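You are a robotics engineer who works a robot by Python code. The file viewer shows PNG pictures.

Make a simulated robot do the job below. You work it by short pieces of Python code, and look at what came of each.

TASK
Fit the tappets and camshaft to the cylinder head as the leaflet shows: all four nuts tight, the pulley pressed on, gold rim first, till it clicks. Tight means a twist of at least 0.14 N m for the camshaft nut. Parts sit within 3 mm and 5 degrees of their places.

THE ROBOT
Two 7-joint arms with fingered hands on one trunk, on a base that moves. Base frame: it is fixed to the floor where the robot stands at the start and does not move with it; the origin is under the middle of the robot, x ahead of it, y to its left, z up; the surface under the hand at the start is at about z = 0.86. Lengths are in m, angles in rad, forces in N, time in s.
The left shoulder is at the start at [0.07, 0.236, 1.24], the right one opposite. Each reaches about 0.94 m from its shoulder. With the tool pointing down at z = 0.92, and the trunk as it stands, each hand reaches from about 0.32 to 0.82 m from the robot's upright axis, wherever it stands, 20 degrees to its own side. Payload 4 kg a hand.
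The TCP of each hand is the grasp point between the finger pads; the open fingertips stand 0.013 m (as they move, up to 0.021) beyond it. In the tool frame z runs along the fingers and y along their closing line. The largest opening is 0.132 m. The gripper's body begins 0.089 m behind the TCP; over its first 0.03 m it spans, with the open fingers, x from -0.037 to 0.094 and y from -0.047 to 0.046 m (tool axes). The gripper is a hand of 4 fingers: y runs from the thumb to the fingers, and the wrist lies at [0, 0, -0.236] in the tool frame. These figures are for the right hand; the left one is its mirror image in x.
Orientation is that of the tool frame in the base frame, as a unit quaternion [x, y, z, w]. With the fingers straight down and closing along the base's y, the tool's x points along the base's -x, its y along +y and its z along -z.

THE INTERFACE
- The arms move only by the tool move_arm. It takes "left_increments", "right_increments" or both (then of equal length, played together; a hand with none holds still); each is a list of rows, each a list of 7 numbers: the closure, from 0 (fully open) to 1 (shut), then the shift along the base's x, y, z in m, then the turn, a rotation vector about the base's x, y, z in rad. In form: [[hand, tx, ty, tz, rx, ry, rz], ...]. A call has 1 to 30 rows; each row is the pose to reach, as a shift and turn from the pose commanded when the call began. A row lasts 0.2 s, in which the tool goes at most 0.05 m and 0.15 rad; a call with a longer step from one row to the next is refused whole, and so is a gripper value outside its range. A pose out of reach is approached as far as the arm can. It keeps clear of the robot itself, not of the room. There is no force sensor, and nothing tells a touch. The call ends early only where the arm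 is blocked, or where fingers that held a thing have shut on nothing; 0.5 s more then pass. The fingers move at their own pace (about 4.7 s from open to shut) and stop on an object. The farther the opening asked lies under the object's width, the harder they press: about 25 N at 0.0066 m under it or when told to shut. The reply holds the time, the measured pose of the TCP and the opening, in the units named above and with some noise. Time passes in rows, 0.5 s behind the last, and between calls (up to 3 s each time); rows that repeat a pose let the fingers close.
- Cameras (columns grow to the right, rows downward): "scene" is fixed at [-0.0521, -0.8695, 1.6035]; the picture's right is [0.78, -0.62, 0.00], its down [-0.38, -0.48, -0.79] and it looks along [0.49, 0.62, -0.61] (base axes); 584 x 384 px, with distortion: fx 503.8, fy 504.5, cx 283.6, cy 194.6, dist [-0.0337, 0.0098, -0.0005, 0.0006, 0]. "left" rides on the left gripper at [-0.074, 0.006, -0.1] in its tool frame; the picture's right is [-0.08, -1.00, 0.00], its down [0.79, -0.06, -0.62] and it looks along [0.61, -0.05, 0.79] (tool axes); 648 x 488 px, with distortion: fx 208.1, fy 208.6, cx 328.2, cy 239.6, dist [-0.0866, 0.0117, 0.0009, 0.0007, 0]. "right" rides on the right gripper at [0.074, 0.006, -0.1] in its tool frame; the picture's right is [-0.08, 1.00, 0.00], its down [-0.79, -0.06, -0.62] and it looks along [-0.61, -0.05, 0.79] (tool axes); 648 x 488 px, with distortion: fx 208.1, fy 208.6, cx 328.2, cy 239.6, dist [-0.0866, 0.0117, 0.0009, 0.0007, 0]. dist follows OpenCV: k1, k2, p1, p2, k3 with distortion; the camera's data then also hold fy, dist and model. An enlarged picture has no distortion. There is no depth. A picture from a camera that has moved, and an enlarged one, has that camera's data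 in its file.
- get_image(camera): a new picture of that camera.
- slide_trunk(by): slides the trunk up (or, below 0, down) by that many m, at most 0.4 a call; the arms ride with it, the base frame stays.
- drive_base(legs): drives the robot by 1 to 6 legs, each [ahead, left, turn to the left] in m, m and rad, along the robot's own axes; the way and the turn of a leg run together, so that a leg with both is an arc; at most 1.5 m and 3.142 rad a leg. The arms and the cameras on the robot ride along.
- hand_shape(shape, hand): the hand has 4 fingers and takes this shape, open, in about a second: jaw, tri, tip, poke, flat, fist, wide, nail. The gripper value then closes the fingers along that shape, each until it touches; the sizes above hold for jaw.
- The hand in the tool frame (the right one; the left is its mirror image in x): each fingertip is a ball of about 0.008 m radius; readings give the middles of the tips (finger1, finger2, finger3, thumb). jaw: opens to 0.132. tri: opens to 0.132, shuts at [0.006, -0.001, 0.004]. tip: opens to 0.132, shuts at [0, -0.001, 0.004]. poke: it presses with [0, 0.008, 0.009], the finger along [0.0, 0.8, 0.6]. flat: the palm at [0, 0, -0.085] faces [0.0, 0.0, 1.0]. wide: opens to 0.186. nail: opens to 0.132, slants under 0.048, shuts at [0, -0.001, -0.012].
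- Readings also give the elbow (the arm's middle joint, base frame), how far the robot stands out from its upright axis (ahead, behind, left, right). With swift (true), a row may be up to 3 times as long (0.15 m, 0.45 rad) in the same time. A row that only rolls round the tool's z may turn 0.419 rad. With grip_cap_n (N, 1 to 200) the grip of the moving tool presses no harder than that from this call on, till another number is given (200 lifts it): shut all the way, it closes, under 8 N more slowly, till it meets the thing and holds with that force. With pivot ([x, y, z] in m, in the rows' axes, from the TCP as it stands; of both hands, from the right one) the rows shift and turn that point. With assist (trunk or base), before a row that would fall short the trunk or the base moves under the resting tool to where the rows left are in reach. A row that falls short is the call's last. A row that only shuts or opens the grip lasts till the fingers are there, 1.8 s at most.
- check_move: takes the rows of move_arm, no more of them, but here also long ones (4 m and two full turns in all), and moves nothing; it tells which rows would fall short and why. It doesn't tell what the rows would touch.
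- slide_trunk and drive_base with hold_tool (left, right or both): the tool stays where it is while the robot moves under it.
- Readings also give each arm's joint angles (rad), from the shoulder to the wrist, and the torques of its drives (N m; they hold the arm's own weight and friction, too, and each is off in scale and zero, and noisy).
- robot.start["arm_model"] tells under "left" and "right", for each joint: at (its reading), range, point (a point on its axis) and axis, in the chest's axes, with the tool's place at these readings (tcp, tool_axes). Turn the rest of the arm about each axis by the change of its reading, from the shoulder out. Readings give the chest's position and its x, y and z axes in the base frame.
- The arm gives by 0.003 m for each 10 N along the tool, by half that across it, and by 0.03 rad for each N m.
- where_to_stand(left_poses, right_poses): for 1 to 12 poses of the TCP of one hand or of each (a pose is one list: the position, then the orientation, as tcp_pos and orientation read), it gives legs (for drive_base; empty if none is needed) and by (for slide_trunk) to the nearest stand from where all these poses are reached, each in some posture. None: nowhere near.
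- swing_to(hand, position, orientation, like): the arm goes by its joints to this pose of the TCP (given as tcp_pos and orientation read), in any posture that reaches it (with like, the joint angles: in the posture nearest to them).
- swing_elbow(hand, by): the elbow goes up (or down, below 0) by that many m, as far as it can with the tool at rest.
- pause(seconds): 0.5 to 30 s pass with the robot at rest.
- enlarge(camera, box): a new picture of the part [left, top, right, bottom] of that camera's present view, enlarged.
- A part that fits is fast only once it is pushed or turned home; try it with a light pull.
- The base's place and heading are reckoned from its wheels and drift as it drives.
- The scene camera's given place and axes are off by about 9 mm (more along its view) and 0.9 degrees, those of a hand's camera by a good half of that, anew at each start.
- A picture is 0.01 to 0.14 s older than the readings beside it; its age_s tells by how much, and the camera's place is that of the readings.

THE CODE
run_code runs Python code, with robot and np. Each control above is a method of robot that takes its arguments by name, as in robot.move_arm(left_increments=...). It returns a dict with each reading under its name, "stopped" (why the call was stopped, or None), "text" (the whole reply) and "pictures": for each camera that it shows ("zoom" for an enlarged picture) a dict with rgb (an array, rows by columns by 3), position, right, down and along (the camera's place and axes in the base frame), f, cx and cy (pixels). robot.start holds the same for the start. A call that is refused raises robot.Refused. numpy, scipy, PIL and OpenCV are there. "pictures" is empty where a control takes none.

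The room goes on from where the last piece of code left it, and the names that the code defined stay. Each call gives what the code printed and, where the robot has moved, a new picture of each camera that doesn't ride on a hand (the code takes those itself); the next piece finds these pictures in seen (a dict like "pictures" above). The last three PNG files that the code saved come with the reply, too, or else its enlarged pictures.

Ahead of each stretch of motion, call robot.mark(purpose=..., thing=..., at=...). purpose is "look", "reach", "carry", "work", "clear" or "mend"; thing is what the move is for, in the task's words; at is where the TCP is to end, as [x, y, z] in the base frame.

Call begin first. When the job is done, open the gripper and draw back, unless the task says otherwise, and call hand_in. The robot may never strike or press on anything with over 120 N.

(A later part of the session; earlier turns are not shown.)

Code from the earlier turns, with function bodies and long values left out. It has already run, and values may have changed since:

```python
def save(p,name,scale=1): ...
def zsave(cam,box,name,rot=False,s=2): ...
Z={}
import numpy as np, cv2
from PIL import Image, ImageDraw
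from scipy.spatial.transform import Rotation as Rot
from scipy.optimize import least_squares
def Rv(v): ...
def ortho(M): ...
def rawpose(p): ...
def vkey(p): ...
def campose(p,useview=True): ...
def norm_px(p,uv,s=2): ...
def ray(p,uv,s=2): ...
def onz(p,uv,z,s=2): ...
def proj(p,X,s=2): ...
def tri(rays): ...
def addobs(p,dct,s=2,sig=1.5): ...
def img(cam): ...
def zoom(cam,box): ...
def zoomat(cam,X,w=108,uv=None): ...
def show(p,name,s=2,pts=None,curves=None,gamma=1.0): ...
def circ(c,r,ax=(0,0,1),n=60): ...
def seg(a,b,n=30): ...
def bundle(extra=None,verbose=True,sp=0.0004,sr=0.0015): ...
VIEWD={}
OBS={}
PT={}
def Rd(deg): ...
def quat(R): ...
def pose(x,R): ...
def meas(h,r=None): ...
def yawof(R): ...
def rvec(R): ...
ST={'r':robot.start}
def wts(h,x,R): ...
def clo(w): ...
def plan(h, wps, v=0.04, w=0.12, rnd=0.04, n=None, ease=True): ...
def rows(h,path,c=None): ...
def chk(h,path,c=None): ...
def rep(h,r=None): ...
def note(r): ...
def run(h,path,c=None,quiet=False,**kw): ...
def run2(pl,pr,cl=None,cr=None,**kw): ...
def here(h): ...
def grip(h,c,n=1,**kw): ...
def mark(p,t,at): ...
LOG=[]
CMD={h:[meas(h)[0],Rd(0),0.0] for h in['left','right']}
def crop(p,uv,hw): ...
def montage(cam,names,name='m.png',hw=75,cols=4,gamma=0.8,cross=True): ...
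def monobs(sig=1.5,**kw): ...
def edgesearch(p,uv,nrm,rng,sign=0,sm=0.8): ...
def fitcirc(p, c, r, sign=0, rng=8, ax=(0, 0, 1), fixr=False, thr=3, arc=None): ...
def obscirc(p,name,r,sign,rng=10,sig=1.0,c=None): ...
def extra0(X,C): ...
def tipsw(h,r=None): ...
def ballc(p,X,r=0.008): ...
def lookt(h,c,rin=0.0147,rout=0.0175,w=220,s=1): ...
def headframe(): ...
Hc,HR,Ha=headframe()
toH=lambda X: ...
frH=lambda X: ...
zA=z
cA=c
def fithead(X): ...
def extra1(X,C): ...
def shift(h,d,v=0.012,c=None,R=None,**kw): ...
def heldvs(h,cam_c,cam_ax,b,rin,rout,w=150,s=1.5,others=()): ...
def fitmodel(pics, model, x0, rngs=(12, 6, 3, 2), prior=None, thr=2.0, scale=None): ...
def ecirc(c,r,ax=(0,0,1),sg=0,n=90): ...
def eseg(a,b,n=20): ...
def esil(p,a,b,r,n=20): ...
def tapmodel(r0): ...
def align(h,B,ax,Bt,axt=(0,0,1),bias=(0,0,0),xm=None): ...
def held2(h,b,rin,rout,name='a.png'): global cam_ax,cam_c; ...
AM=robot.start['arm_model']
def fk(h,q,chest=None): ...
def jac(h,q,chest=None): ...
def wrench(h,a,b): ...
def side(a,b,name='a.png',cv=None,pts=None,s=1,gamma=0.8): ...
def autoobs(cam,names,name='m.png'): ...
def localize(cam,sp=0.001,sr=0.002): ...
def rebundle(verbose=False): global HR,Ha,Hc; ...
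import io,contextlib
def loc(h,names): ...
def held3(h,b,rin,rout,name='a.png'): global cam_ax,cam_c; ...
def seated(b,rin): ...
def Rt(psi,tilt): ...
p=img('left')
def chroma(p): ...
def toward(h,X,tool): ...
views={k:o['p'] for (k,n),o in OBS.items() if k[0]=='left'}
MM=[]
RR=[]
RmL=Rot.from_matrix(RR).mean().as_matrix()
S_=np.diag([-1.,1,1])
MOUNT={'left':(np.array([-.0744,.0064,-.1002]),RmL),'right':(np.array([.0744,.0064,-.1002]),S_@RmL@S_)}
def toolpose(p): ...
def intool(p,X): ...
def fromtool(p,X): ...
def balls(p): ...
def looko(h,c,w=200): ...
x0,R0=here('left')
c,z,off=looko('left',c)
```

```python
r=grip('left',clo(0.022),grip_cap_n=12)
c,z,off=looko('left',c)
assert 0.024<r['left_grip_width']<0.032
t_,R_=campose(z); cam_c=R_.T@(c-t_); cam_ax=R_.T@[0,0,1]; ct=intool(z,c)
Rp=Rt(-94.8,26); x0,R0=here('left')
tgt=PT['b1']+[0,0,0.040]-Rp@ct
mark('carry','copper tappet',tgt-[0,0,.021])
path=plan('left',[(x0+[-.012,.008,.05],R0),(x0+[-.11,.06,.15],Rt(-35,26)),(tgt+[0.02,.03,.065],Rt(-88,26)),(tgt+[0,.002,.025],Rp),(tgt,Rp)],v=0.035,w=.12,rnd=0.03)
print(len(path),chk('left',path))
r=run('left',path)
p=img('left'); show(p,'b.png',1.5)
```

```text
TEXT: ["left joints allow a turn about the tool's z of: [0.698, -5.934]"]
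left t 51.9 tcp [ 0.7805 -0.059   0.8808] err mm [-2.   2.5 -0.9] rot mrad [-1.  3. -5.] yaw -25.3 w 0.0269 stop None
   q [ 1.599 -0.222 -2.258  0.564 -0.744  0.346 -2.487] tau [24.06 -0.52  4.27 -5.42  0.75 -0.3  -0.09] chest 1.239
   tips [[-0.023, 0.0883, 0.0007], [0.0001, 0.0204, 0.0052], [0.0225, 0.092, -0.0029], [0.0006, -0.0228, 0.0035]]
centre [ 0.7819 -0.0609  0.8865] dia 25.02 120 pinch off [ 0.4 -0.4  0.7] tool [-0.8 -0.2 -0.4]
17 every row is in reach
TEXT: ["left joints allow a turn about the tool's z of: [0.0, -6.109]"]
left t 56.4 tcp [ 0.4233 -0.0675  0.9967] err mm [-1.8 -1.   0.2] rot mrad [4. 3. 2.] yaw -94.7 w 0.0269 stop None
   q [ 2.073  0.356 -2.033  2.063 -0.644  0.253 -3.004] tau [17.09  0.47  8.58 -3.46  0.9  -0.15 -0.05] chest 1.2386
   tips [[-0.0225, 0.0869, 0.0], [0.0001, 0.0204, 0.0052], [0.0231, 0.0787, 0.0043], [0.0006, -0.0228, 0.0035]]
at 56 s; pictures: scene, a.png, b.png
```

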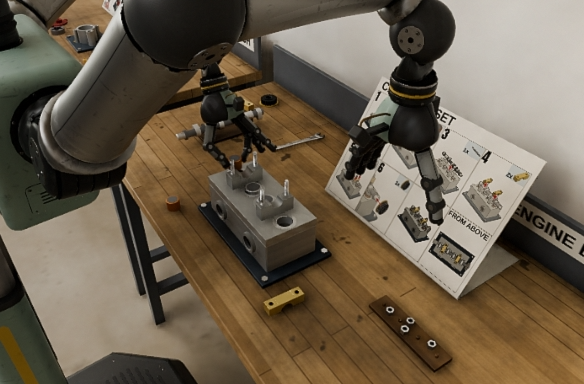

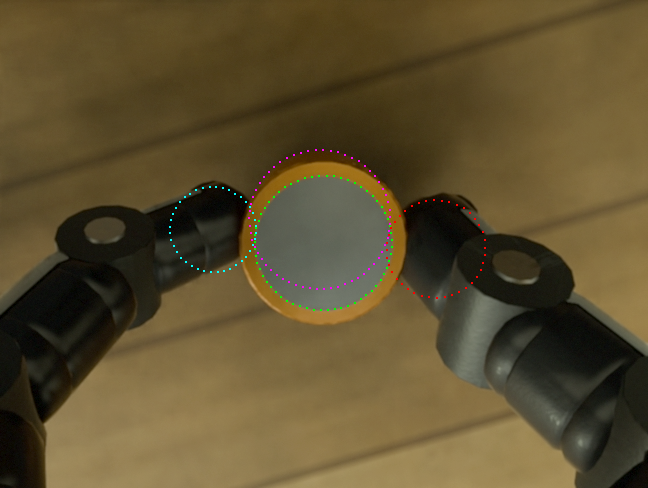

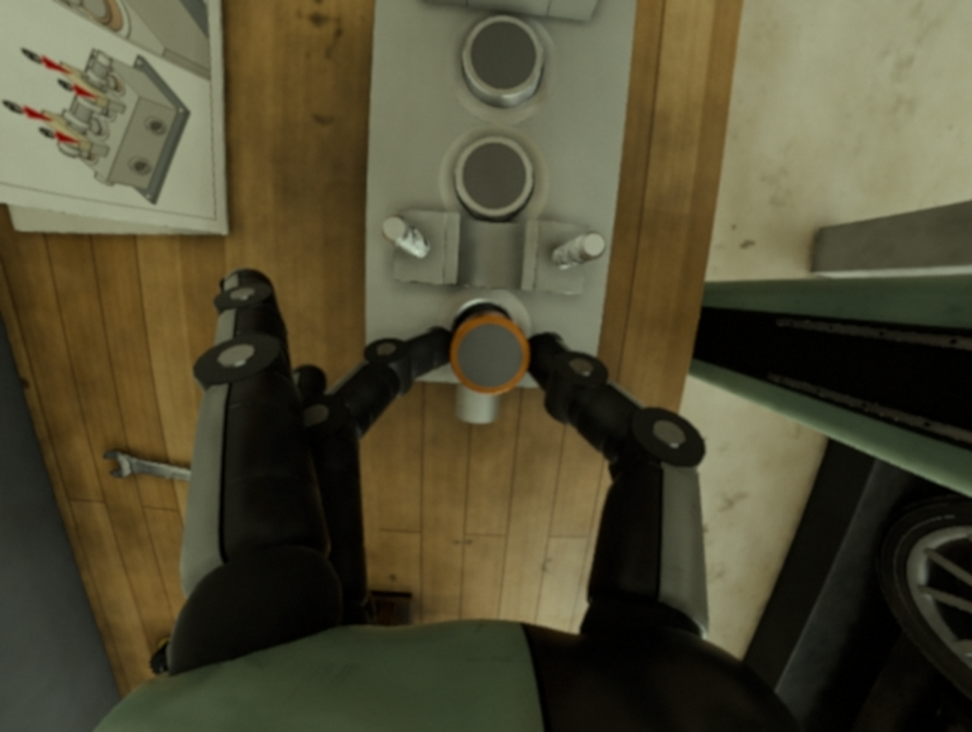

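```python
autoobs('left',['sFL','sNL','b1','b2','b3'],None); localize('left',sp=.002,sr=.004)
autoobs('left',['sFL','sNL','b1','b2','b3'],'b.png'); localize('left',sp=.002,sr=.004)
def heldo(h,b,name='a.png'):
    t_,R_=campose(img(h)); c0=t_+R_@cam_c; ax=R_@cam_ax
    z=zoomat(h,c0-[0,0,0.015],120); zs=zoomat('scene',c0,97)
    c,r_,k=fitcirc(chroma(z),c0,.0125,1,14,ax=ax); c=t_+(c-t_)*(.0125/r_)
    B=c-.026*ax; cb=PT[b]
    print('moved in hand',((c-c0)*1000).round(2),k,'tilt',np.degrees(ax[:2]).round(1),'foot off mm',((toH(B)-toH(cb))*1000).round(2),'top off',((toH(c)-toH(cb))*1000).round(2))
    try:
        cs,rs,ks=fitcirc(chroma(zs),c,.0125,1,4,ax=ax,fixr=True); X,e=tri([ray(zs,proj(zs,cs)),ray(z,proj(z,c))]); print('with scene: top off',((toH(X)-toH(cb))*1000).round(2),e,ks)
    except Exception as e: print('no scene')
    side(z,zs,name,cv=[circ(c,.0125,ax),circ(B+.0005*ax,.0155,ax),circ(cb,.024)])
    return toH(B)-toH(cb)
o=heldo('left','b1')
```

```text
sFL [-0.54 -1.59  0.  ] 5.99 120 | sNL [-0.65 -1.55  0.  ] 6.02 120 | b1 [-0.62 -1.56  0.  ] 48.0 55 | b2 [-0.62 -1.56  0.  ] 51.96 92 | b3 [-1.42 -1.67  0.  ] 51.97 90 | 
view corr [ 0.5  1.5 -0.1 -0.2 -1.8  2.7] res [ 0.2 -0.4 -0.1  0.5 -0.   0.2  1.2 -0.1 -3.  -0.1]
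sFL [0.01 0.06 0.  ] 5.99 120 | sNL [ 0.01 -0.06  0.  ] 6.0 120 | b1 [0.01 0.02 0.  ] 48.0 51 | b2 [0.18 0.03 0.  ] 51.91 87 | b3 [-0.44 -0.03  0.  ] 51.92 90 | 
view corr [ 0.5  1.5 -0.1 -0.2 -1.7  2.5] res [ 0.1 -0.4 -0.   0.6  0.1  0.   1.1 -0.  -2.9 -0.1]
moved in hand [ 0.09  0.11 -0.19] 117 tilt [ 0.  -0.1] foot off mm [-2.08  3.41 14.66] top off [-2.06  3.38 40.66]
with scene: top off [-2.12  3.53 40.04] [0.04, 0.04] 106
at 56 s; pictures: b.png, a.png
```

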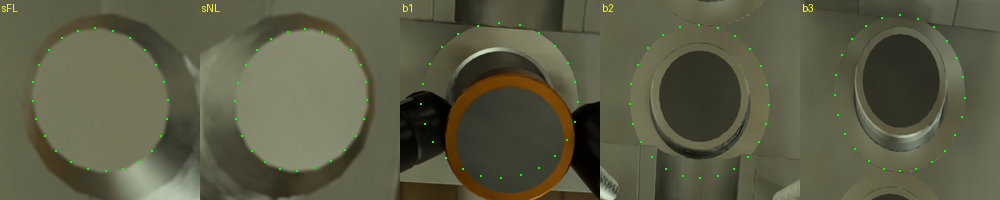

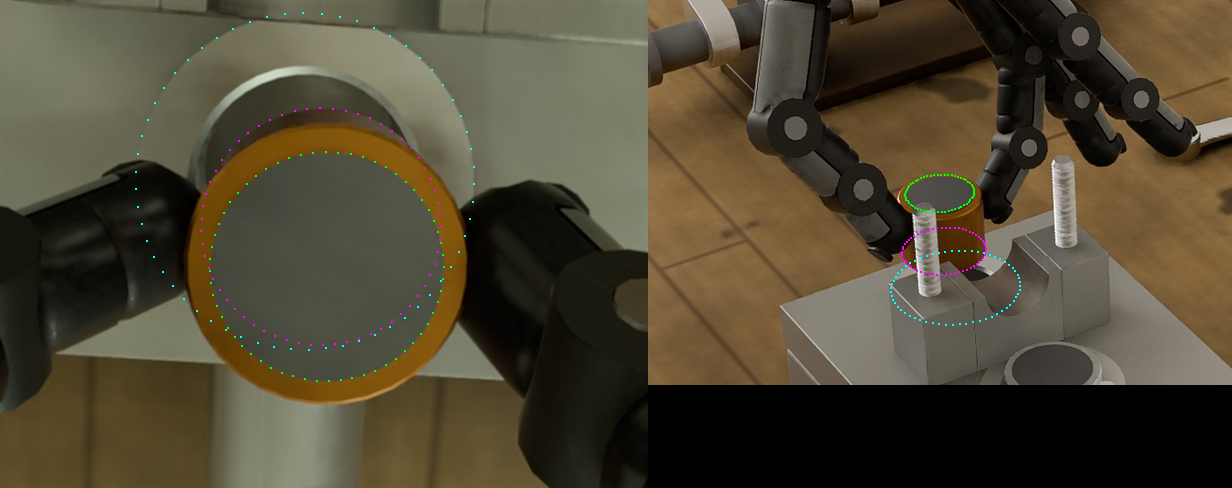

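```python
x0,R0=here('left'); d=HR@np.array([-o[0]+.0003,-o[1],0])
r=run('left',[(x0+d*a+[0,0,-dz],R0) for a,dz in((.7,.004),(1,.009),(1,.0115),(1,.012))])
def loc(h,names):
    with contextlib.redirect_stdout(io.StringIO()):
        autoobs(h,names,None); localize(h,.002,.004); autoobs(h,names,None)
    localize(h,.002,.004)
def fito(h,b):
    t_,R_=campose(img(h)); c0=t_+R_@cam_c; ax0=R_@cam_ax
    z=chroma(zoomat(h,c0-[0,0,0.015],120)); zs=chroma(zoomat('scene',c0,97)); zs['rs']=.4
    def model(x,p):
        ax=np.r_[x[3:5],1]; ax/=np.linalg.norm(ax); m=[ecirc(x[:3],.0125,ax,1)]
        if p['cam']=='scene' or abs(ax@(x[:3]-t_))<.93*np.linalg.norm(x[:3]-t_): m+=esil(p,x[:3]-.003*ax,x[:3]-.024*ax,.0155,25)
        return m
    x,k=fitmodel([z,zs],model,np.r_[c0,ax0[:2]],rngs=(8,4,2),prior=lambda x:(x[3:5]-ax0[:2])/.01); ax=np.r_[x[3:5],1]
    print('joint fit: tilt',np.degrees(x[3:5]).round(1),k,'foot',((toH(x[:3]-.026*ax)-toH(PT[b]))*1000).round(2)); return toH(x[:3]-.026*ax)-toH(PT[b])
loc('left',['sFL','sNL','b1','b2'])
o=heldo('left','b1'); o2=fito('left','b1')
```

```text
TEXT: ["left joints allow a turn about the tool's z of: [0.0, -6.109]"]
left t 57.7 tcp [ 0.426  -0.0688  0.9843] err mm [-1.2  1.3 -0.2] rot mrad [4. 3. 2.] yaw -94.7 w 0.0269 stop None
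   q [ 2.075  0.33  -2.08   2.053 -0.597  0.237 -3.005] tau [16.98  0.37  8.42 -3.12  1.03 -0.19 -0.1 ] chest 1.2398
   tips [[-0.0225, 0.0869, 0.0], [0.0001, 0.0204, 0.0052], [0.0231, 0.0787, 0.0043], [0.0006, -0.0228, 0.0035]]
view corr [ 1.3  1.  -1.2  1.4 -0.2 -0.3] res [-0.  -0.  -0.  -0.   0.   0.1]
moved in hand [ 0.09  0.11 -0.18] 119 tilt [ 0.2 -0.1] foot off mm [0.01 0.8  2.44] top off [ 0.08  0.77 28.44]
with scene: top off [ 0.03  0.93 27.73] [0.02, 0.02] 64
joint fit: tilt [ 0.8 -1. ] (162, 205) foot [-0.34  1.26  2.04]
at 58 s; pictures: scene, a.png
```

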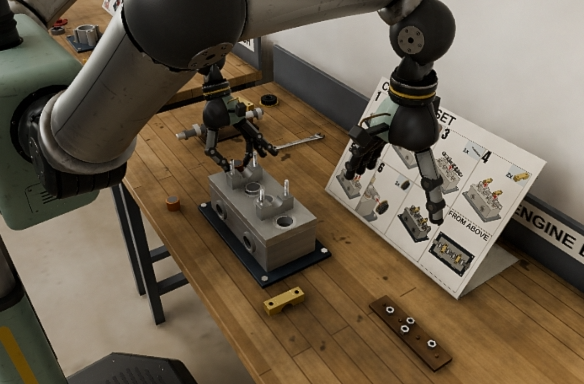

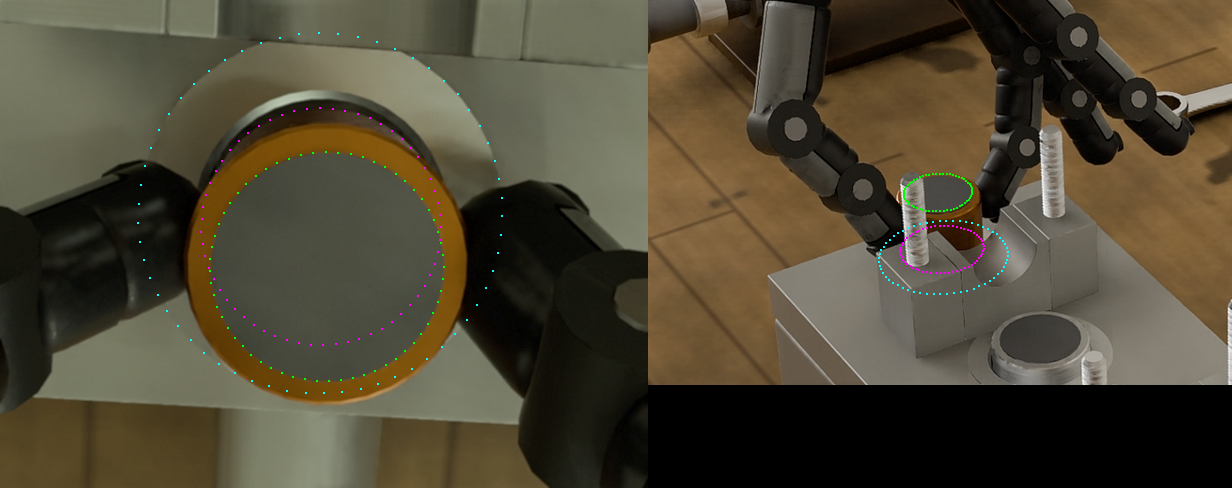

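```python
x0,R0=here('left'); d=HR@np.array([.0002,-.001,0])
r=run('left',[(x0+d+[0,0,-dz],R0) for dz in(.0005,.002,.004)])
loc('left',['sFL','sNL','b1','b2'])
o=heldo('left','b1'); o2=fito('left','b1')
```

```text
TEXT: ["left joints allow a turn about the tool's z of: [0.0, -6.283]"]
left t 58.5 tcp [ 0.4261 -0.0699  0.981 ] err mm [-1.2  1.2  0.5] rot mrad [3. 4. 0.] yaw -94.8 w 0.0269 stop None
   q [ 2.066  0.325 -2.084  2.047 -0.595  0.232 -3.009] tau [16.58  0.17  8.45 -3.19  1.07 -0.2  -0.11] chest 1.2398
   tips [[-0.0225, 0.0869, 0.0], [0.0001, 0.0204, 0.0052], [0.0231, 0.0787, 0.0043], [0.0006, -0.0228, 0.0035]]
view corr [ 1.1  0.7 -0.4  0.2 -0.1 -1.2] res [ 0.  -0.1 -0.1  0.1 -0.   0.2  0.1 -0.1]
moved in hand [ 0.08  0.12 -0.21] 119 tilt [ 0.2 -0.1] foot off mm [ 0.83 -0.27 -0.66] top off [ 0.91 -0.3  25.34]
with scene: top off [ 0.86 -0.11 24.46] [0.01, 0.01] 67
joint fit: tilt [ 0.5 -1.3] (152, 207) foot [ 0.61  0.33 -1.13]
at 58 s; pictures: scene, a.png
```

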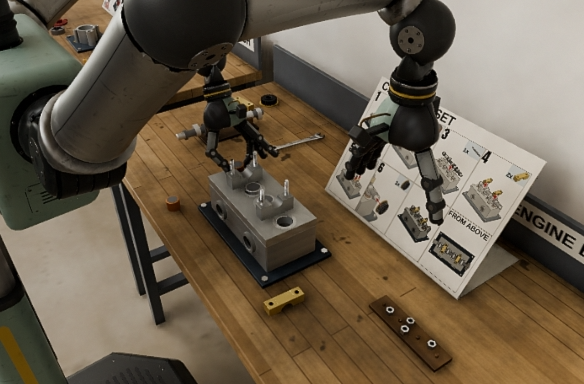

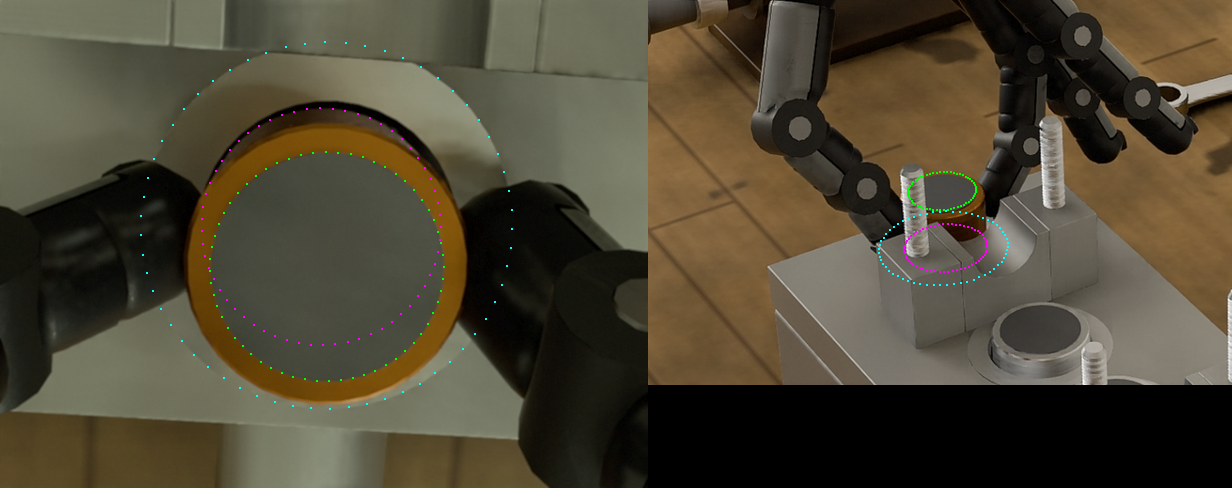

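```python
x0,R0=here('left'); d=HR@np.array([-.0006,-.0001,0])
r=run('left',[(x0+d+[0,0,-dz],R0) for dz in(.0003,.002,.004,.006)])
loc('left',['sFL','sNL','b1','b2'])
o=heldo('left','b1')
```

```text
TEXT: ["left joints allow a turn about the tool's z of: [0.0, -6.283]"]
left t 59.6 tcp [ 0.4254 -0.0707  0.9757] err mm [-1.3  0.4  1.2] rot mrad [3. 4. 0.] yaw -94.8 w 0.0268 stop None
   q [ 2.08   0.311 -2.119  2.047 -0.557  0.229 -3.005] tau [16.96  1.67  6.7  -4.44  0.59 -0.6  -0.17] chest 1.2393
   tips [[-0.0225, 0.0869, 0.0], [-0.0009, 0.0187, 0.0058], [0.0231, 0.0787, 0.0043], [0.0006, -0.0228, 0.0035]]
view corr [ 1.4  1.4 -0.4 -1.   0.   0. ] res [-0.   0.1 -0.1  0.   0.1 -0.1]
moved in hand [-0.07  0.17 -0.23] 120 tilt [ 0.2 -0. ] foot off mm [ 0.57  0.04 -7.05] top off [ 0.65  0.03 18.95]
with scene: top off [ 0.55  0.19 18.39] [0.08, 0.08] 46
at 60 s; pictures: scene, a.png
```

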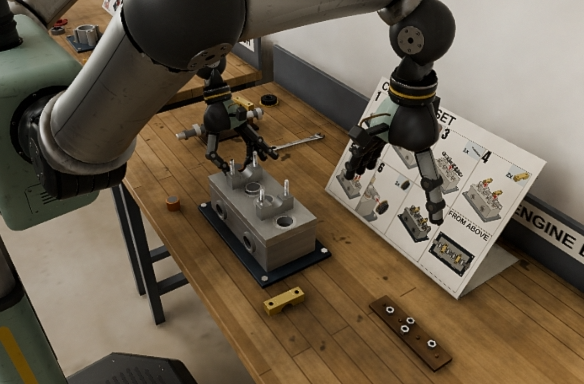

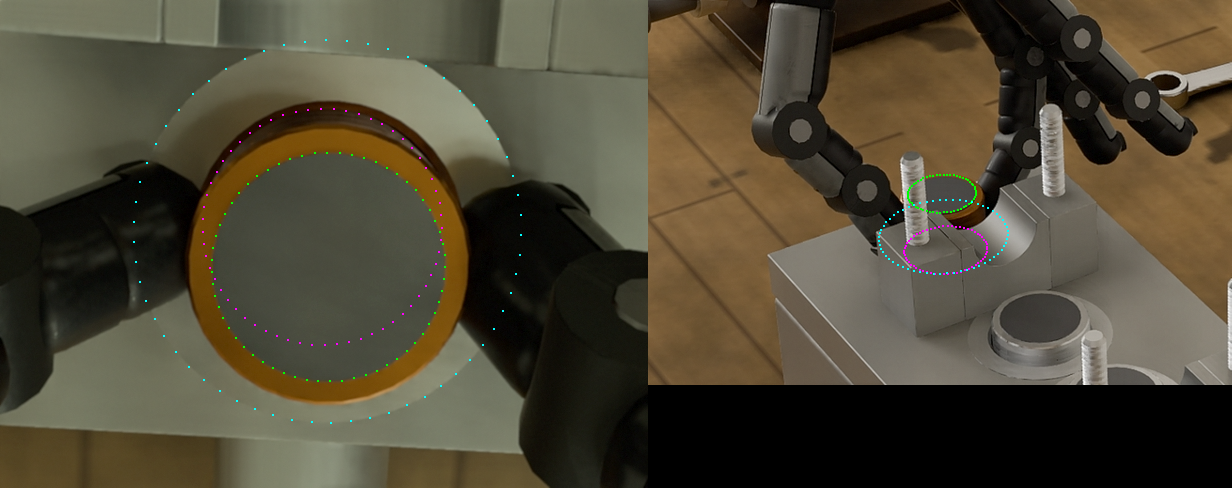

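```python
mark('clear','copper tappet',CMD['left'][0]+[0,0.012,.04])
x0,R0=here('left')
r=run('left',[(x0,R0),(x0+[0,0.001,.008],R0),(x0+[0,0.005,.026],Rt(-93,26)),(x0+[0,0.012,.04],Rt(-89,25))],clo(0.05))
def seated(b,rin,orange=False):
    zs=zoomat('scene',PT[b],97); t,_=campose(zs)
    c,r_,k=fitcirc(chroma(zs) if orange else zs,PT[b]+[0,0,.007],rin,1,5,fixr=True); X,e=tri([ray(zs,proj(zs,c)),(PT[b],np.array([0,0,1.]))]); print(b,'height',(X[2]-Hc[2])*1000,e,k)
    return zs
zs=seated('b1',.0125,True); z=zoomat('left',PT['b1'],150); print(fitcirc(chroma(z),PT['b1']+[0,0,.007],.0125,1,14))
side(z,zs)
zc=zoom('scene',[170,95,270,160]); show(zc,'b.png',2,gamma=.7)
```

```text
TEXT: ["left joints allow a turn about the tool's z of: [0.175, -6.109]"]
left t 62.1 tcp [ 0.4262 -0.0596  1.014 ] err mm [-0.5 -0.5 -0.5] rot mrad [-1.  3.  1.] yaw -89.0 w 0.0485 stop None
   q [ 2.161  0.36  -2.066  2.1   -0.616  0.253 -2.871] tau [16.81  1.06  7.57 -3.65  0.8  -0.07 -0.17] chest 1.2398
   tips [[-0.0229, 0.1031, -0.0125], [0.0002, 0.0341, 0.0048], [0.0227, 0.1008, -0.0109], [0.0003, -0.0335, 0.0032]]
b1 height 7.739408452161145 [0.11, 0.11] 44
(array([ 0.4234, -0.0681,  0.9676]), np.float64(0.012668685372555449), 120)
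at 62 s; pictures: scene, a.png, b.png
```

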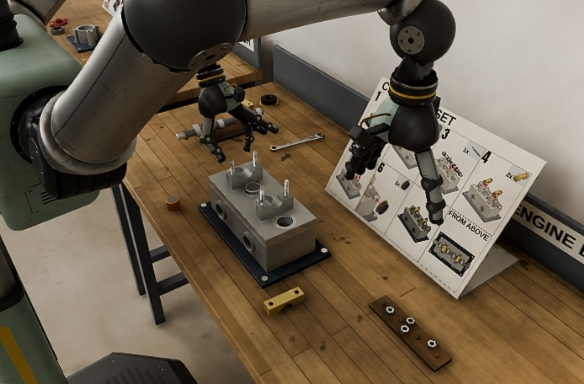

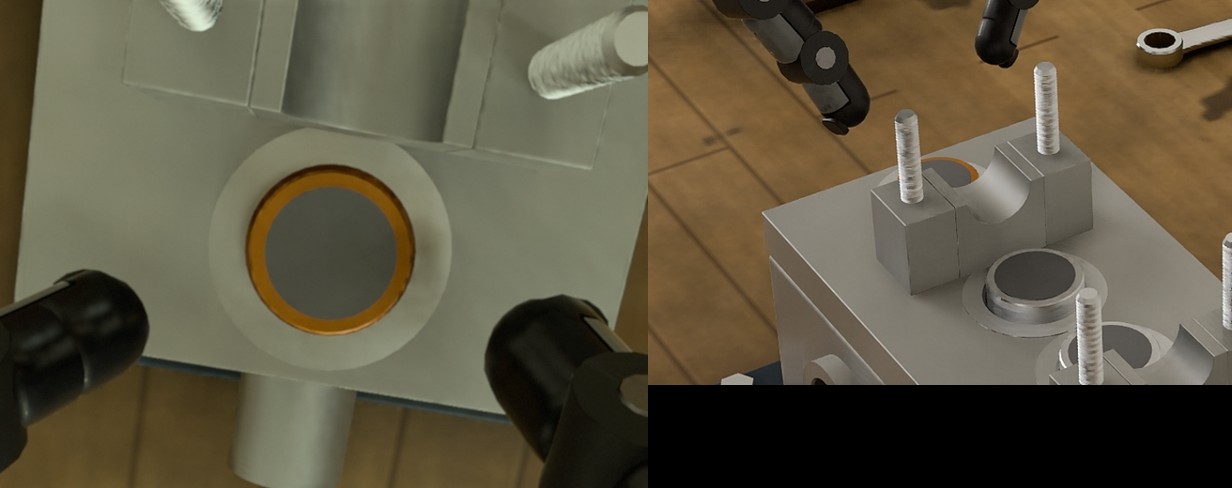

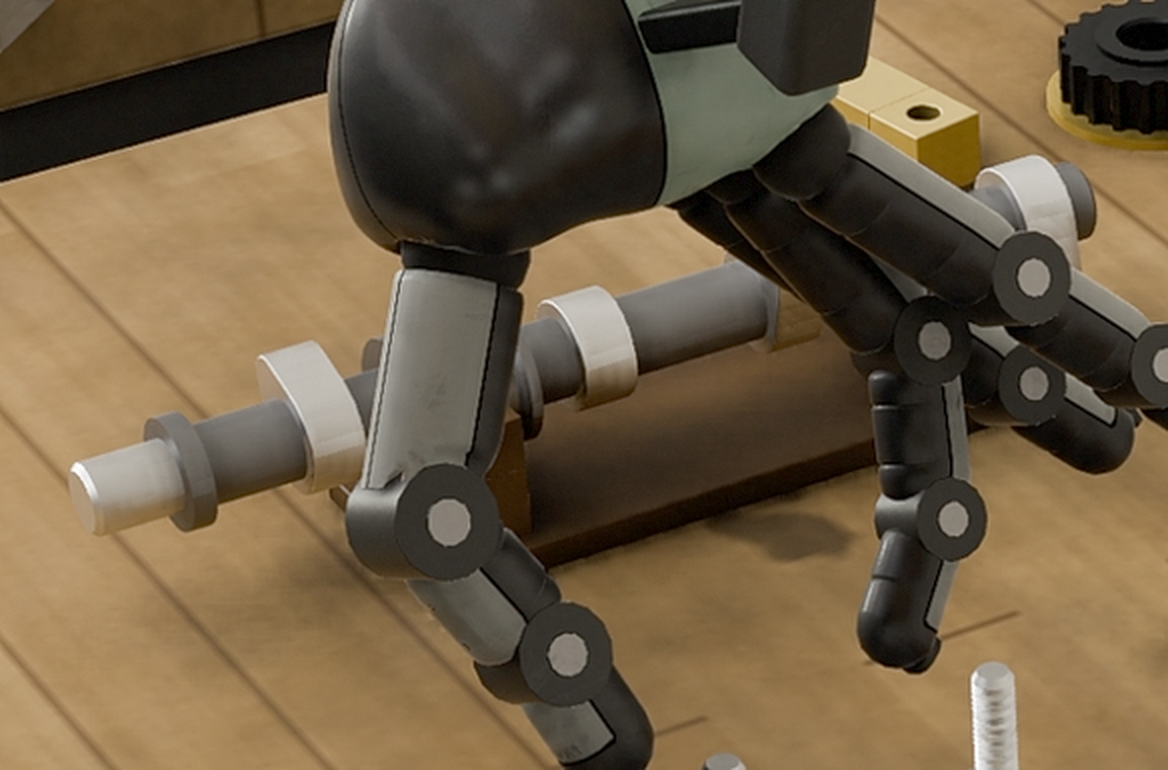

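```python
def half(p,m,c,near=True,lim=-0.1):
    C,T,s=m; t,_=campose(p); v=t-c; n=np.cross(T[0],C[0]-c); n/=np.linalg.norm(n); v=v-n*(v@n); v/=np.linalg.norm(v)
    return m
def earc(p,c,r,ax,span=75,n=30):
    t,_=campose(p); v=t-c; v=v-ax*(v@ax); v/=np.linalg.norm(v); w=np.cross(ax,v); a=np.radians(np.linspace(-span,span,n))[:,None]
    return (c+r*(np.cos(a)*v+np.sin(a)*w),-np.sin(a)*v+np.cos(a)*w,0)
nose=tri([ray(Z['s_cam'],(110,515)),ray(Z['l_left'],(466,527))])[0]; u=HR[:,0]; print(nose)
def cammodel0(x,p):
    u=np.array([1,x[3],0]); u/=np.linalg.norm(u); o=x[:3]; m=[]
    for a,b,r in [(-.153,-.141,x[4]),(-.128,-.108,x[5]),(-.015,.015,x[5]),(.05,.074,x[6])]: m+=esil(p,o+a*u,o+b*u,r,15)
    return m
x,k=fitmodel([Z['s_cam'],Z['l_left'],Z['r_far']],cammodel0,np.r_[nose+.156*u,u[1]/u[0],.008,.009,.0115],rngs=(5,3,2),prior=lambda x:[(x[0]-(nose+.156*u)[0])/.0001]); print(x,k)
co=x[:3]; cu=np.array([1,x[3],0]); cu/=np.linalg.norm(cu); print(np.degrees(np.arctan2(cu[1],cu[0])))
def sof(p,uv,r):
    t,d=ray(p,uv); a=t-co; a_=a-cu*(a@cu); d_=d-cu*(d@cu); A=d_@d_; B=a_@d_; C=a_@a_-r*r; k=(-B-np.sqrt(max(B*B-A*C,0)))/A; return round(float((a+k*d)@cu),4)
p=Z['s_cam']
print('lobe3',sof(p,(494,400),.013),sof(p,(528,390),.013),'lobe4',sof(p,(286,475),.013),sof(p,(324,465),.013),'journal R',sof(p,(378,430),.011),sof(p,(434,412),.011),'journal L',sof(p,(714,330),.011),sof(p,(794,305),.011),'nose',sof(p,(116,503),.008),sof(p,(183,490),.008))
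cv=[circ(co+s*cu,r,cu,40) for s,r in[(-.156,.007),(-.137,.012),(-.132,.012),(-.0775,.016),(-.0745,.016),(-.0495,.016),(-.0465,.016),(.047,.011),(.077,.011),(.112,.009)]]
a=show(Z['s_cam'],None,2,curves=cv,gamma=.7).crop((60,220,920,620)); b=show(Z['l_left'],None,2,curves=cv,gamma=.7).crop((200,0,560,560))
M=Image.new('RGB',(1220,560)); M.paste(a,(0,0)); M.paste(b,(860,0)); M.save('a.png')
```

```text
[0.4347 0.2521 0.899 ]
[ 0.5902  0.2389  0.8981 -0.0848  0.009   0.0097  0.0128] (192, 204)
-4.849866214780329
lobe3 -0.0304 -0.0185 lobe4 -0.1029 -0.0902 journal R -0.0693 -0.0499 journal L 0.0499 0.0797 nose -0.1551 -0.134
at 62 s; pictures: a.png
```

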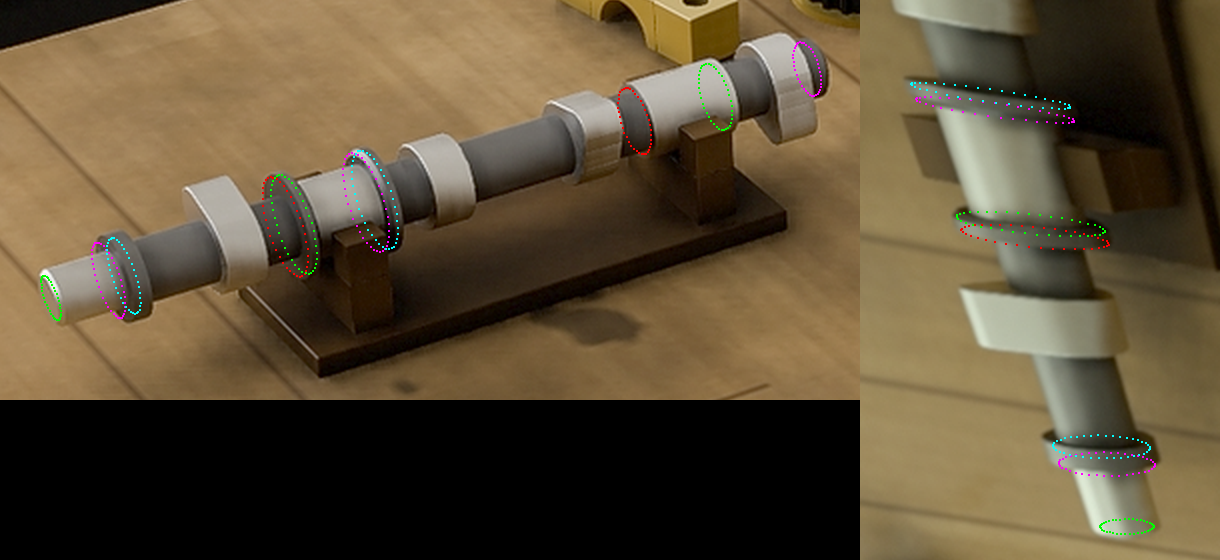

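```python
co=co+.002*cu
Rc_=Rd(-4.85); gl=co+[0,0,.002]; gr=PT['tO1']+[0,0,-.003]; Rr=Rd(85.2)
x0,R0=here('left')
pl=plan('left',[(x0+[.01,.04,.03],Rt(-80,22)),(gl+[-.01,-.02,.11],Rt(-12,2)),(gl+[0,0,.048],Rc_)],v=.04,w=.125)
pr=plan('right',[(np.array([.33,-.15,1.11]),Rd(55)),(gr+[0,0,.13],Rd(83)),(gr+[0,0,.035],Rr)],v=.045,w=.125)
print(len(pl),len(pr),chk('left',pl))
a=rows('left',pl); b=rows('right',pr)
while len(a)<len(b): a.append(a[-1])
while len(b)<len(a): b.append(b[-1])
print(robot.check_move(left_increments=a,right_increments=b)['text'])
```

```text
15 17 every row is in reach
right hand would fall short: row 11, 12, 13, 14, 15, 16, 17 (row 11: joint 2, 5 at its end (1 is at the shoulder); short by 0.022 m and 0.052 rad; another posture of the arm reaches the last pose; with assist the robot looks for a place from which the rows are in reach)
left fingertips at the last pose, as now bent (base frame): [[0.623, 0.341, 0.961], [0.594, 0.273, 0.944], [0.577, 0.343, 0.96], [0.588, 0.206, 0.945]]
right fingertips at the last pose, as now bent (base frame): [[0.224, 0.013, 0.914], [0.226, 0.036, 0.914], [0.228, 0.059, 0.914], [0.374, 0.023, 0.915]]
at 62 s; pictures: scene
```

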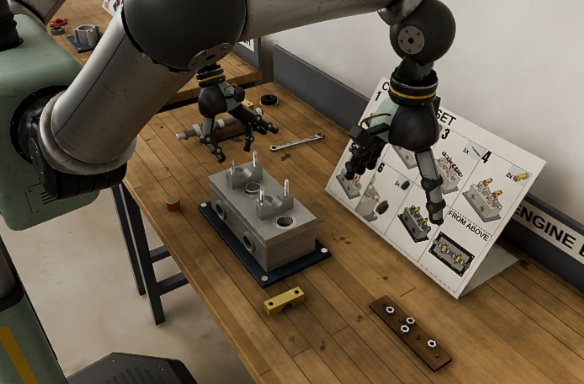

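```python
def ik(h,x,R,q0,chest=None,free7=False):
    rg=np.array(AM[h]['range'])
    def f(q):
        a,T,_,_=fk(h,q,chest); return np.r_[a-x,.2*(np.cross(T[:,2],R[:,2]) if free7 else rvec(T@R.T)),.2*(1-T[:,2]@R[:,2]),1e-4*(q-q0)]
    s=least_squares(f,np.clip(q0,rg[:,0]+1e-3,rg[:,1]-1e-3),bounds=rg.T,max_nfev=60); return s.x,np.linalg.norm(s.fun[:7])
def explore(h,x,R,n=25,chest=None):
    rg=np.array(AM[h]['range']); rs=np.random.RandomState(0); out=[]
    for i in range(n):
        q,e=ik(h,np.array(x),R,rs.uniform(*rg.T),chest,True)
        if e<1e-3: out.append((round(float(np.minimum(q-rg[:,0],rg[:,1]-q)[:6].min()),2),q[:6].round(2),fk(h,q,chest)[2][3].round(2)))
    return sorted(out,key=lambda a:a[1][1])
for nm,x in [('sFL',PT['sFL']),('sNR',PT['sNR']),('nut',PT['n2']),('tO1',PT['tO1'])]:
    print(nm); o=explore('right',x,Rd(0),16)
    for a in o[::max(1,len(o)//6)]: print('  ',a)
for nm,x in [('sFL',PT['sFL']),('sNL',PT['sNL']),('sFR',PT['sFR']),('sNR',PT['sNR']),('nut',PT['n2']),('cap',PT['capRn']),('b4',PT['b4'])]:
    print(nm,chk('right',[(x+[0,0,.04],Rd(20)),(x,Rd(20))])[:170])
for tl in(10,20,30):
    Rr=Rv([np.radians(tl),0,0])@Rd(85); print(tl,chk('right',[(np.array([.33,-.15,1.11]),Rr),(gr+[0,0,.13],Rr),(gr,Rr),(gr+[0,0,.15],Rr),(PT['b4']+[0,0,.1],Rr),(PT['b4'],Rr)])[:170])
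for tl in(0,10,15):
    Rr=Rv([-np.radians(tl),0,0])@Rd(85); print('left',tl,chk('left',[(x0+[0,.03,.04],Rd(-30)),(gr+[0,0,.13],Rr),(gr,Rr),(gr+[0,0,.17],Rr),(PT['b4']+[0,0,.1],Rr),(PT['b4']+[0,0,.015],Rr)])[:170])
```

```text
sFL
   (0.1, array([ 2.04,  0.5 , -1.82,  2.04, -1.37,  0.36]), array([ 0.36, -0.38,  1.38]))
   (0.0, array([ 1.96,  0.52, -1.72,  2.03, -1.47,  0.32]), array([ 0.37, -0.38,  1.36]))
   (0.0, array([ 1.96,  0.52, -1.72,  2.03, -1.47,  0.32]), array([ 0.37, -0.38,  1.36]))
   (0.0, array([ 1.96,  0.52, -1.72,  2.03, -1.47,  0.32]), array([ 0.37, -0.38,  1.36]))
sNR
   (0.0, array([ 2.1 ,  0.91, -1.82,  2.37, -1.47,  0.35]), array([ 0.28, -0.49,  1.35]))
   (0.0, array([ 2.1 ,  0.91, -1.82,  2.37, -1.47,  0.35]), array([ 0.28, -0.49,  1.35]))
   (0.13, array([-0.57,  2.42,  0.72,  2.39, -1.01,  0.42]), array([ 0.24, -0.45,  1.46]))
   (0.1, array([-0.52,  2.47,  0.65,  2.39, -0.93,  0.43]), array([ 0.23, -0.44,  1.47]))
   (0.0, array([-0.44,  2.57,  0.52,  2.39, -0.78,  0.44]), array([ 0.22, -0.41,  1.5 ]))
nut
   (0.0, array([ 1.53,  0.01,  1.67,  1.44,  1.47, -0.03]), array([ 0.42, -0.27,  1.22]))
   (0.07, array([2.15, 0.33, 2.5 , 1.63, 0.42, 0.49]), array([ 0.36, -0.37,  1.39]))
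   (0.05, array([2.16, 0.34, 2.51, 1.63, 0.4 , 0.49]), array([ 0.35, -0.37,  1.4 ]))
   (0.06, array([ 1.59,  1.28, -1.75,  1.46, -1.41,  0.02]), array([ 0.2 , -0.56,  1.24]))
   (0.0, array([ 1.43,  1.28, -1.53,  1.44, -1.47, -0.03]), array([ 0.2 , -0.56,  1.22]))
   (0.0, array([ 1.43,  1.28, -1.53,  1.44, -1.47, -0.03]), array([ 0.2 , -0.56,  1.22]))
   (0.0, array([ 1.43,  1.28, -1.53,  1.44, -1.47, -0.03]), array([ 0.2 , -0.56,  1.22]))
   (0.28, array([-0.87,  2.08,  0.31,  1.56, -0.95,  0.33]), array([ 0.23, -0.53,  1.33]))
   (0.18, array([-0.79,  2.39, -0.14,  1.63, -0.43,  0.49]), array([ 0.27, -0.48,  1.39]))
   (0.14, array([-0.8 ,  2.42, -0.18,  1.63, -0.37,  0.5 ]), array([ 0.28, -0.47,  1.4 ]))
tO1
   (0.21, array([ 1.73,  0.02, -1.85,  2.17, -1.26, -0.02]), array([ 0.42, -0.21,  1.29]))
   (0.16, array([ 1.69,  0.03, -1.81,  2.16, -1.31, -0.03]), array([ 0.42, -0.22,  1.27]))
   (0.0, array([ 1.56,  0.06, -1.7 ,  2.15, -1.47, -0.08]), array([ 0.42, -0.23,  1.23]))
   (0.0, array([ 1.56,  0.06, -1.7 ,  2.15, -1.47, -0.08]), array([ 0.42, -0.23,  1.23]))
sFL right hand would fall short: row 1, 2 (row 1: joint 2, 5 at its end (1 is at the shoulder); short by 0.024 m and 0.017 rad; another posture of the arm reaches the last po
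sNL right hand would fall short: row 1, 2 (row 1: joint 2, 5 at its end (1 is at the shoulder); short by 0.013 m and 0.017 rad; another posture of the arm reaches the last po
sFR every row is in reach
sNR every row is in reach
nut every row is in reach
cap every row is in reach
b4 every row is in reach
10 right hand would fall short: row 2, 3, 4, 5 (row 2: joint 2, 4 at its end (1 is at the shoulder); short by 0.1 m and 0.0 rad; another posture of the arm reaches the last 
20 right hand would fall short: row 1, 2, 3, 4, 5 (row 1: joint 4 at its end (1 is at the shoulder); short by 0.009 m and 0.035 rad; another posture of the arm reaches the l
30 right hand would fall short: row 1, 2, 3, 4, 5 (row 1: joint 4 at its end (1 is at the shoulder); short by 0.027 m and 0.105 rad; another posture of the arm reaches the l
left 0 left hand would fall short: row 5, 6 (row 5: the arm would meet the robot's body; short by 0.074 m and 0.0 rad; no clear posture reaches the last pose from here; it does 
left 10 every row is in reach
left 15 left hand would fall short: row 2, 4 (row 2: joint 4, 5 at its end (1 is at the shoulder); short by 0.003 m and 0.017 rad; another posture of the arm reaches the last pos
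at 62 s; pictures: scene
```

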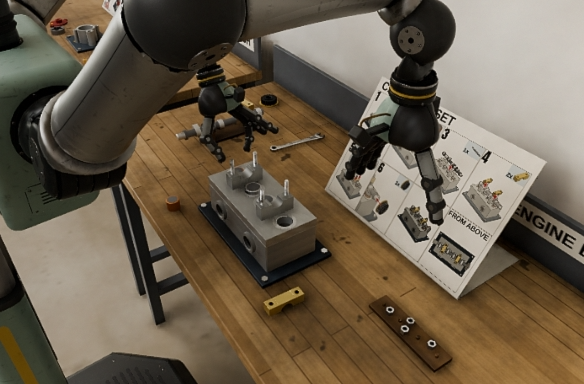

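```python
for tl in(10,12):
  for ps in (-90,-86):
    Ra=Rt(-55,tl); Rb=Rt(ps,tl)
    print(tl,ps,chk('left',[(x0+[0,.03,.01],Rt(-85,22)),(gr+[0.02,0,.11],Ra),(gr,Ra),(gr+[0.01,0,.15],Ra),(np.array([.38,-.08,1.07]),Rt(-70,tl)),(PT['b4']+[0,0,.1],Rb),(PT['b4']+[0,0,.015],Rb)])[:170])
```

```text
10 -90 left hand would fall short: row 4 (row 4: joint 4, 5 at its end (1 is at the shoulder); short by 0.045 m and 0.0 rad; another posture of the arm reaches the last pose; wi
10 -86 left hand would fall short: row 4 (row 4: joint 4, 5 at its end (1 is at the shoulder); short by 0.045 m and 0.0 rad; another posture of the arm reaches the last pose; wi
12 -90 left hand would fall short: row 4 (row 4: joint 4, 5 at its end (1 is at the shoulder); short by 0.095 m and 0.0 rad; another posture of the arm reaches the last pose; wi
12 -86 left hand would fall short: row 4 (row 4: joint 4, 5 at its end (1 is at the shoulder); short by 0.095 m and 0.0 rad; another posture of the arm reaches the last pose; wi
at 62 s; pictures: scene
```

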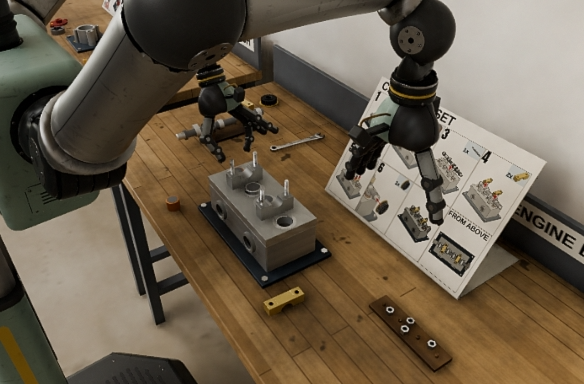

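```python
Ra=Rt(-58,11); Rb=Rt(-90,11)
print(chk('left',[(x0+[0,.03,.01],Rt(-85,20)),(gr+[0.03,0.005,.09],Ra),(gr,Ra),(gr+[0.01,0.005,.05],Ra),(np.array([.38,.04,1.06]),Rt(-65,6)),(PT['b4']+[0,0,.1],Rb),(PT['b4']+[0,0,.015],Rb)])[:170])
g=PT['tO1']+[0,0,-.0075]-Ra@np.array([0,-.0005,.0045])
path=plan('left',[(x0+[-.02,.06,.012],Rt(-76,15)),(g+[.02,.003,.085],Rt(-60,10)),(g+[0,0,.03],Ra)],v=.03,w=.11,rnd=.03)
t=chk('left',path); print(len(path),t); assert 'every row' in t
mark('reach','copper tappet',g)
r=run('left',path,clo(.047))
c,z,off=looko('left',PT['tO1'])
```

```text
every row is in reach
10 every row is in reach
TEXT: ["left joints allow a turn about the tool's z of: [0.873, -4.887]"]
left t 64.6 tcp [0.3001 0.0306 0.9132] err mm [-1.2  1.4  0.7] rot mrad [ 3. -2. -5.] yaw -58.3 w 0.0467 stop None
   q [ 2.1    0.178 -2.131  2.508 -0.817 -0.192 -1.995] tau [14.17  1.78  5.45 -0.78  0.15 -0.23 -0.16] chest 1.2392
   tips [[-0.0229, 0.1031, -0.0125], [0.0006, 0.0313, 0.0052], [0.0227, 0.1008, -0.0109], [-0.0001, -0.0339, 0.004]]
centre [0.3003 0.0276 0.8858] dia 25.04 120 pinch off [  2.1  -4.6 -30.7] tool [ 0.8 -0.7 31.1]
at 65 s; pictures: scene, a.png
```

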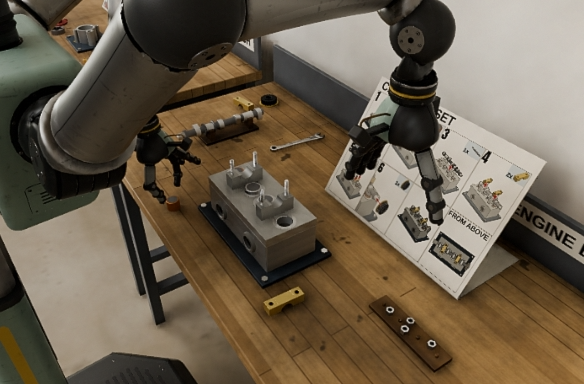

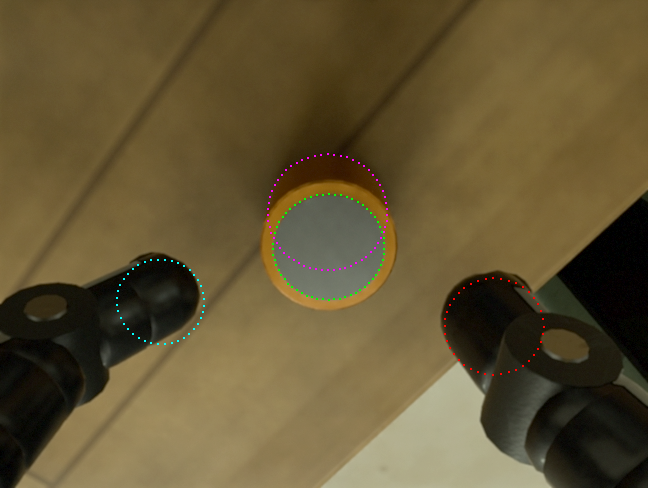

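```python
x0,R0=here('left')
r=run('left',[(x0+off*[a,a,b],R0) for a,b in[(.5,.25),(.9,.62),(1,.9),(1,1)]],clo(0.04))
c,z,off=looko('left',c)
```

```text
TEXT: ["left joints allow a turn about the tool's z of: [0.873, -5.061]"]
left t 65.8 tcp [0.3029 0.0265 0.884 ] err mm [-0.5  2.   2.2] rot mrad [4. 2. 1.] yaw -57.9 w 0.0409 stop None
   q [ 2.023  0.133 -2.189  2.454 -0.798 -0.265 -2.021] tau [14.14  2.02  5.47  0.25 -0.01 -0.22 -0.06] chest 1.2387
   tips [[-0.0229, 0.1001, -0.0096], [-0.0003, 0.0284, 0.0052], [0.0226, 0.1004, -0.0104], [0.0001, -0.0297, 0.0024]]
centre [0.301  0.027  0.8872] dia 25.33 120 pinch off [-0.9  0.4 -0.3] tool [ 0.8 -0.5  0.1]
at 66 s; pictures: scene, a.png
```

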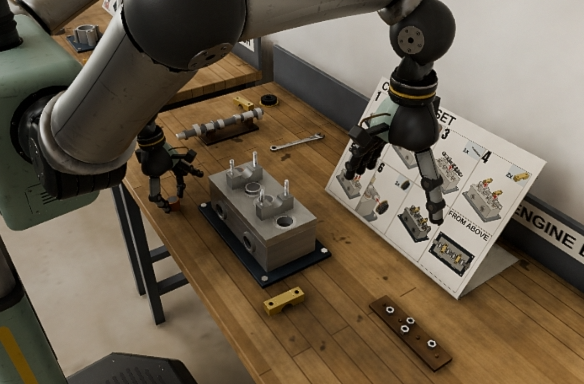

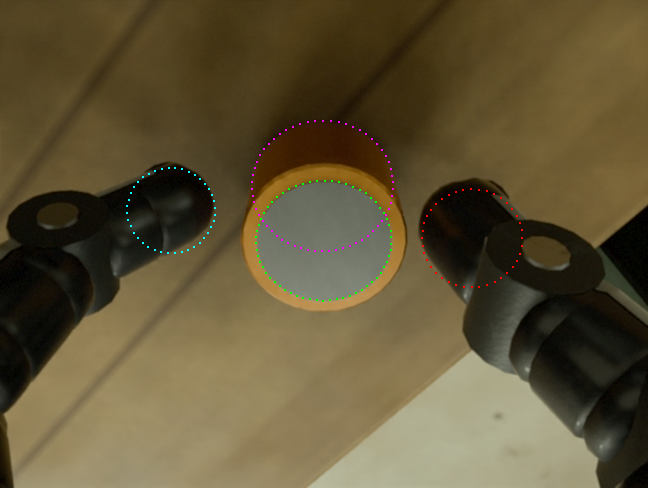

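```python
x0,R0=here('left'); x0=x0+off*[.7,.7,0]
r=run('left',[(x0,R0),(x0,R0)],[clo(.037),clo(0.022)],grip_cap_n=12)
c,z,off=looko('left',c)
assert 0.024<r['left_grip_width']<0.032
t_,R_=campose(z); cam_c=R_.T@(c-t_); cam_ax=R_.T@[0,0,1]; ct=intool(z,c)
tgt=PT['b4']+[0.0005,-0.001,0.040]-Rb@ct
mark('carry','copper tappet',tgt-[0,0,.021])
path=plan('left',[(x0+[0.008,0.005,.05],Ra),(np.array([.375,.035,1.06]),Rt(-65,6)),(np.array([.40,-.08,1.075]),Rt(-75,8)),(np.r_[tgt[0],tgt[1]-.006,1.075],Rb),(tgt,Rb)],v=0.036,w=.12,rnd=0.022)
t=chk('left',path); print(len(path),t); assert 'every row' in t
r=run('left',path)
autoobs('left',['sFR','sNR','b4'],None); localize('left',sp=.002,sr=.004)
autoobs('left',['sFR','sNR','b4','sFL','sNL'],'b.png'); localize('left',sp=.002,sr=.004)
o=heldo('left','b4'); o2=fito('left','b4')
```

```text
TEXT: ["left joints allow a turn about the tool's z of: [0.873, -5.061]"]
left t 67.3 tcp [0.3021 0.0277 0.8813] err mm [-0.7  2.9 -0.5] rot mrad [6. 1. 2.] yaw -57.9 w 0.027 stop None
   q [ 2.021  0.129 -2.19   2.456 -0.798 -0.269 -2.019] tau [14.17  0.25  6.29 -0.48  0.14 -0.29 -0.02] chest 1.2387
   tips [[-0.0225, 0.0896, -0.0019], [0.0003, 0.0202, 0.0049], [0.0238, 0.0926, -0.0039], [-0.0008, -0.0224, 0.0028]]
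centre [0.2997 0.0275 0.8859] dia 24.69 120 pinch off [0.2 0.6 0.3] tool [ 0.3  0.5 -0.3]
18 every row is in reach
TEXT: ["left joints allow a turn about the tool's z of: [0.0, -6.109]"]
left t 72.0 tcp [ 0.4064 -0.2624  0.9973] err mm [-1.8  2.4  0.1] rot mrad [ 4.  1. -0.] yaw -90.0 w 0.0266 stop None
   q [ 1.967 -0.367 -1.778  1.354 -1.098  0.394 -2.887] tau [16.04  6.65  8.21 -3.7   0.41 -0.22 -0.08] chest 1.2392
   tips [[-0.0222, 0.0845, 0.0018], [-0.0004, 0.0211, 0.0053], [0.0225, 0.0773, 0.0037], [-0.0008, -0.0224, 0.0028]]
sFR [-0.83 -0.09  0.  ] 5.96 111 | sNR [-0.44 -0.25  0.  ] 5.99 120 | b4 [-0.37  0.16  0.  ] 48.0 45 | 
view corr [ 0.7 -0.5  0.5  0.5  1.8 -1.4] res [-0.3  0.  -0.  -0.1  0.5  0.2]
sFR [-0.04 -0.04  0.  ] 5.99 111 | sNR [-0.03  0.03  0.  ] 6.04 120 | b4 [ 0.01 -0.06  0.  ] 48.0 61 | sFL [ 0.06 -0.27  0.  ] 6.11 103 | sNL [ 0.25 -0.75  0.  ] 6.0 46 | 
view corr [ 0.8 -0.6  0.4  1.5  2.2 -0.4] res [-0.1  0.1 -0.1 -0.2  0.2  0.1 -0.  -0.3  0.1  0.7]
moved in hand [ 0.63 -0.01 -0.04] 105 tilt [0.2 0. ] foot off mm [-1.53  3.02 13.84] top off [-1.45  3.02 39.84]
with scene: top off [-1.41  2.98 39.79] [0.07, 0.07] 73
joint fit: tilt [ 1.3 -0.2] (233, 280) foot [-2.05  3.16 13.63]
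at 72 s; pictures: scene, b.png, a.png
```

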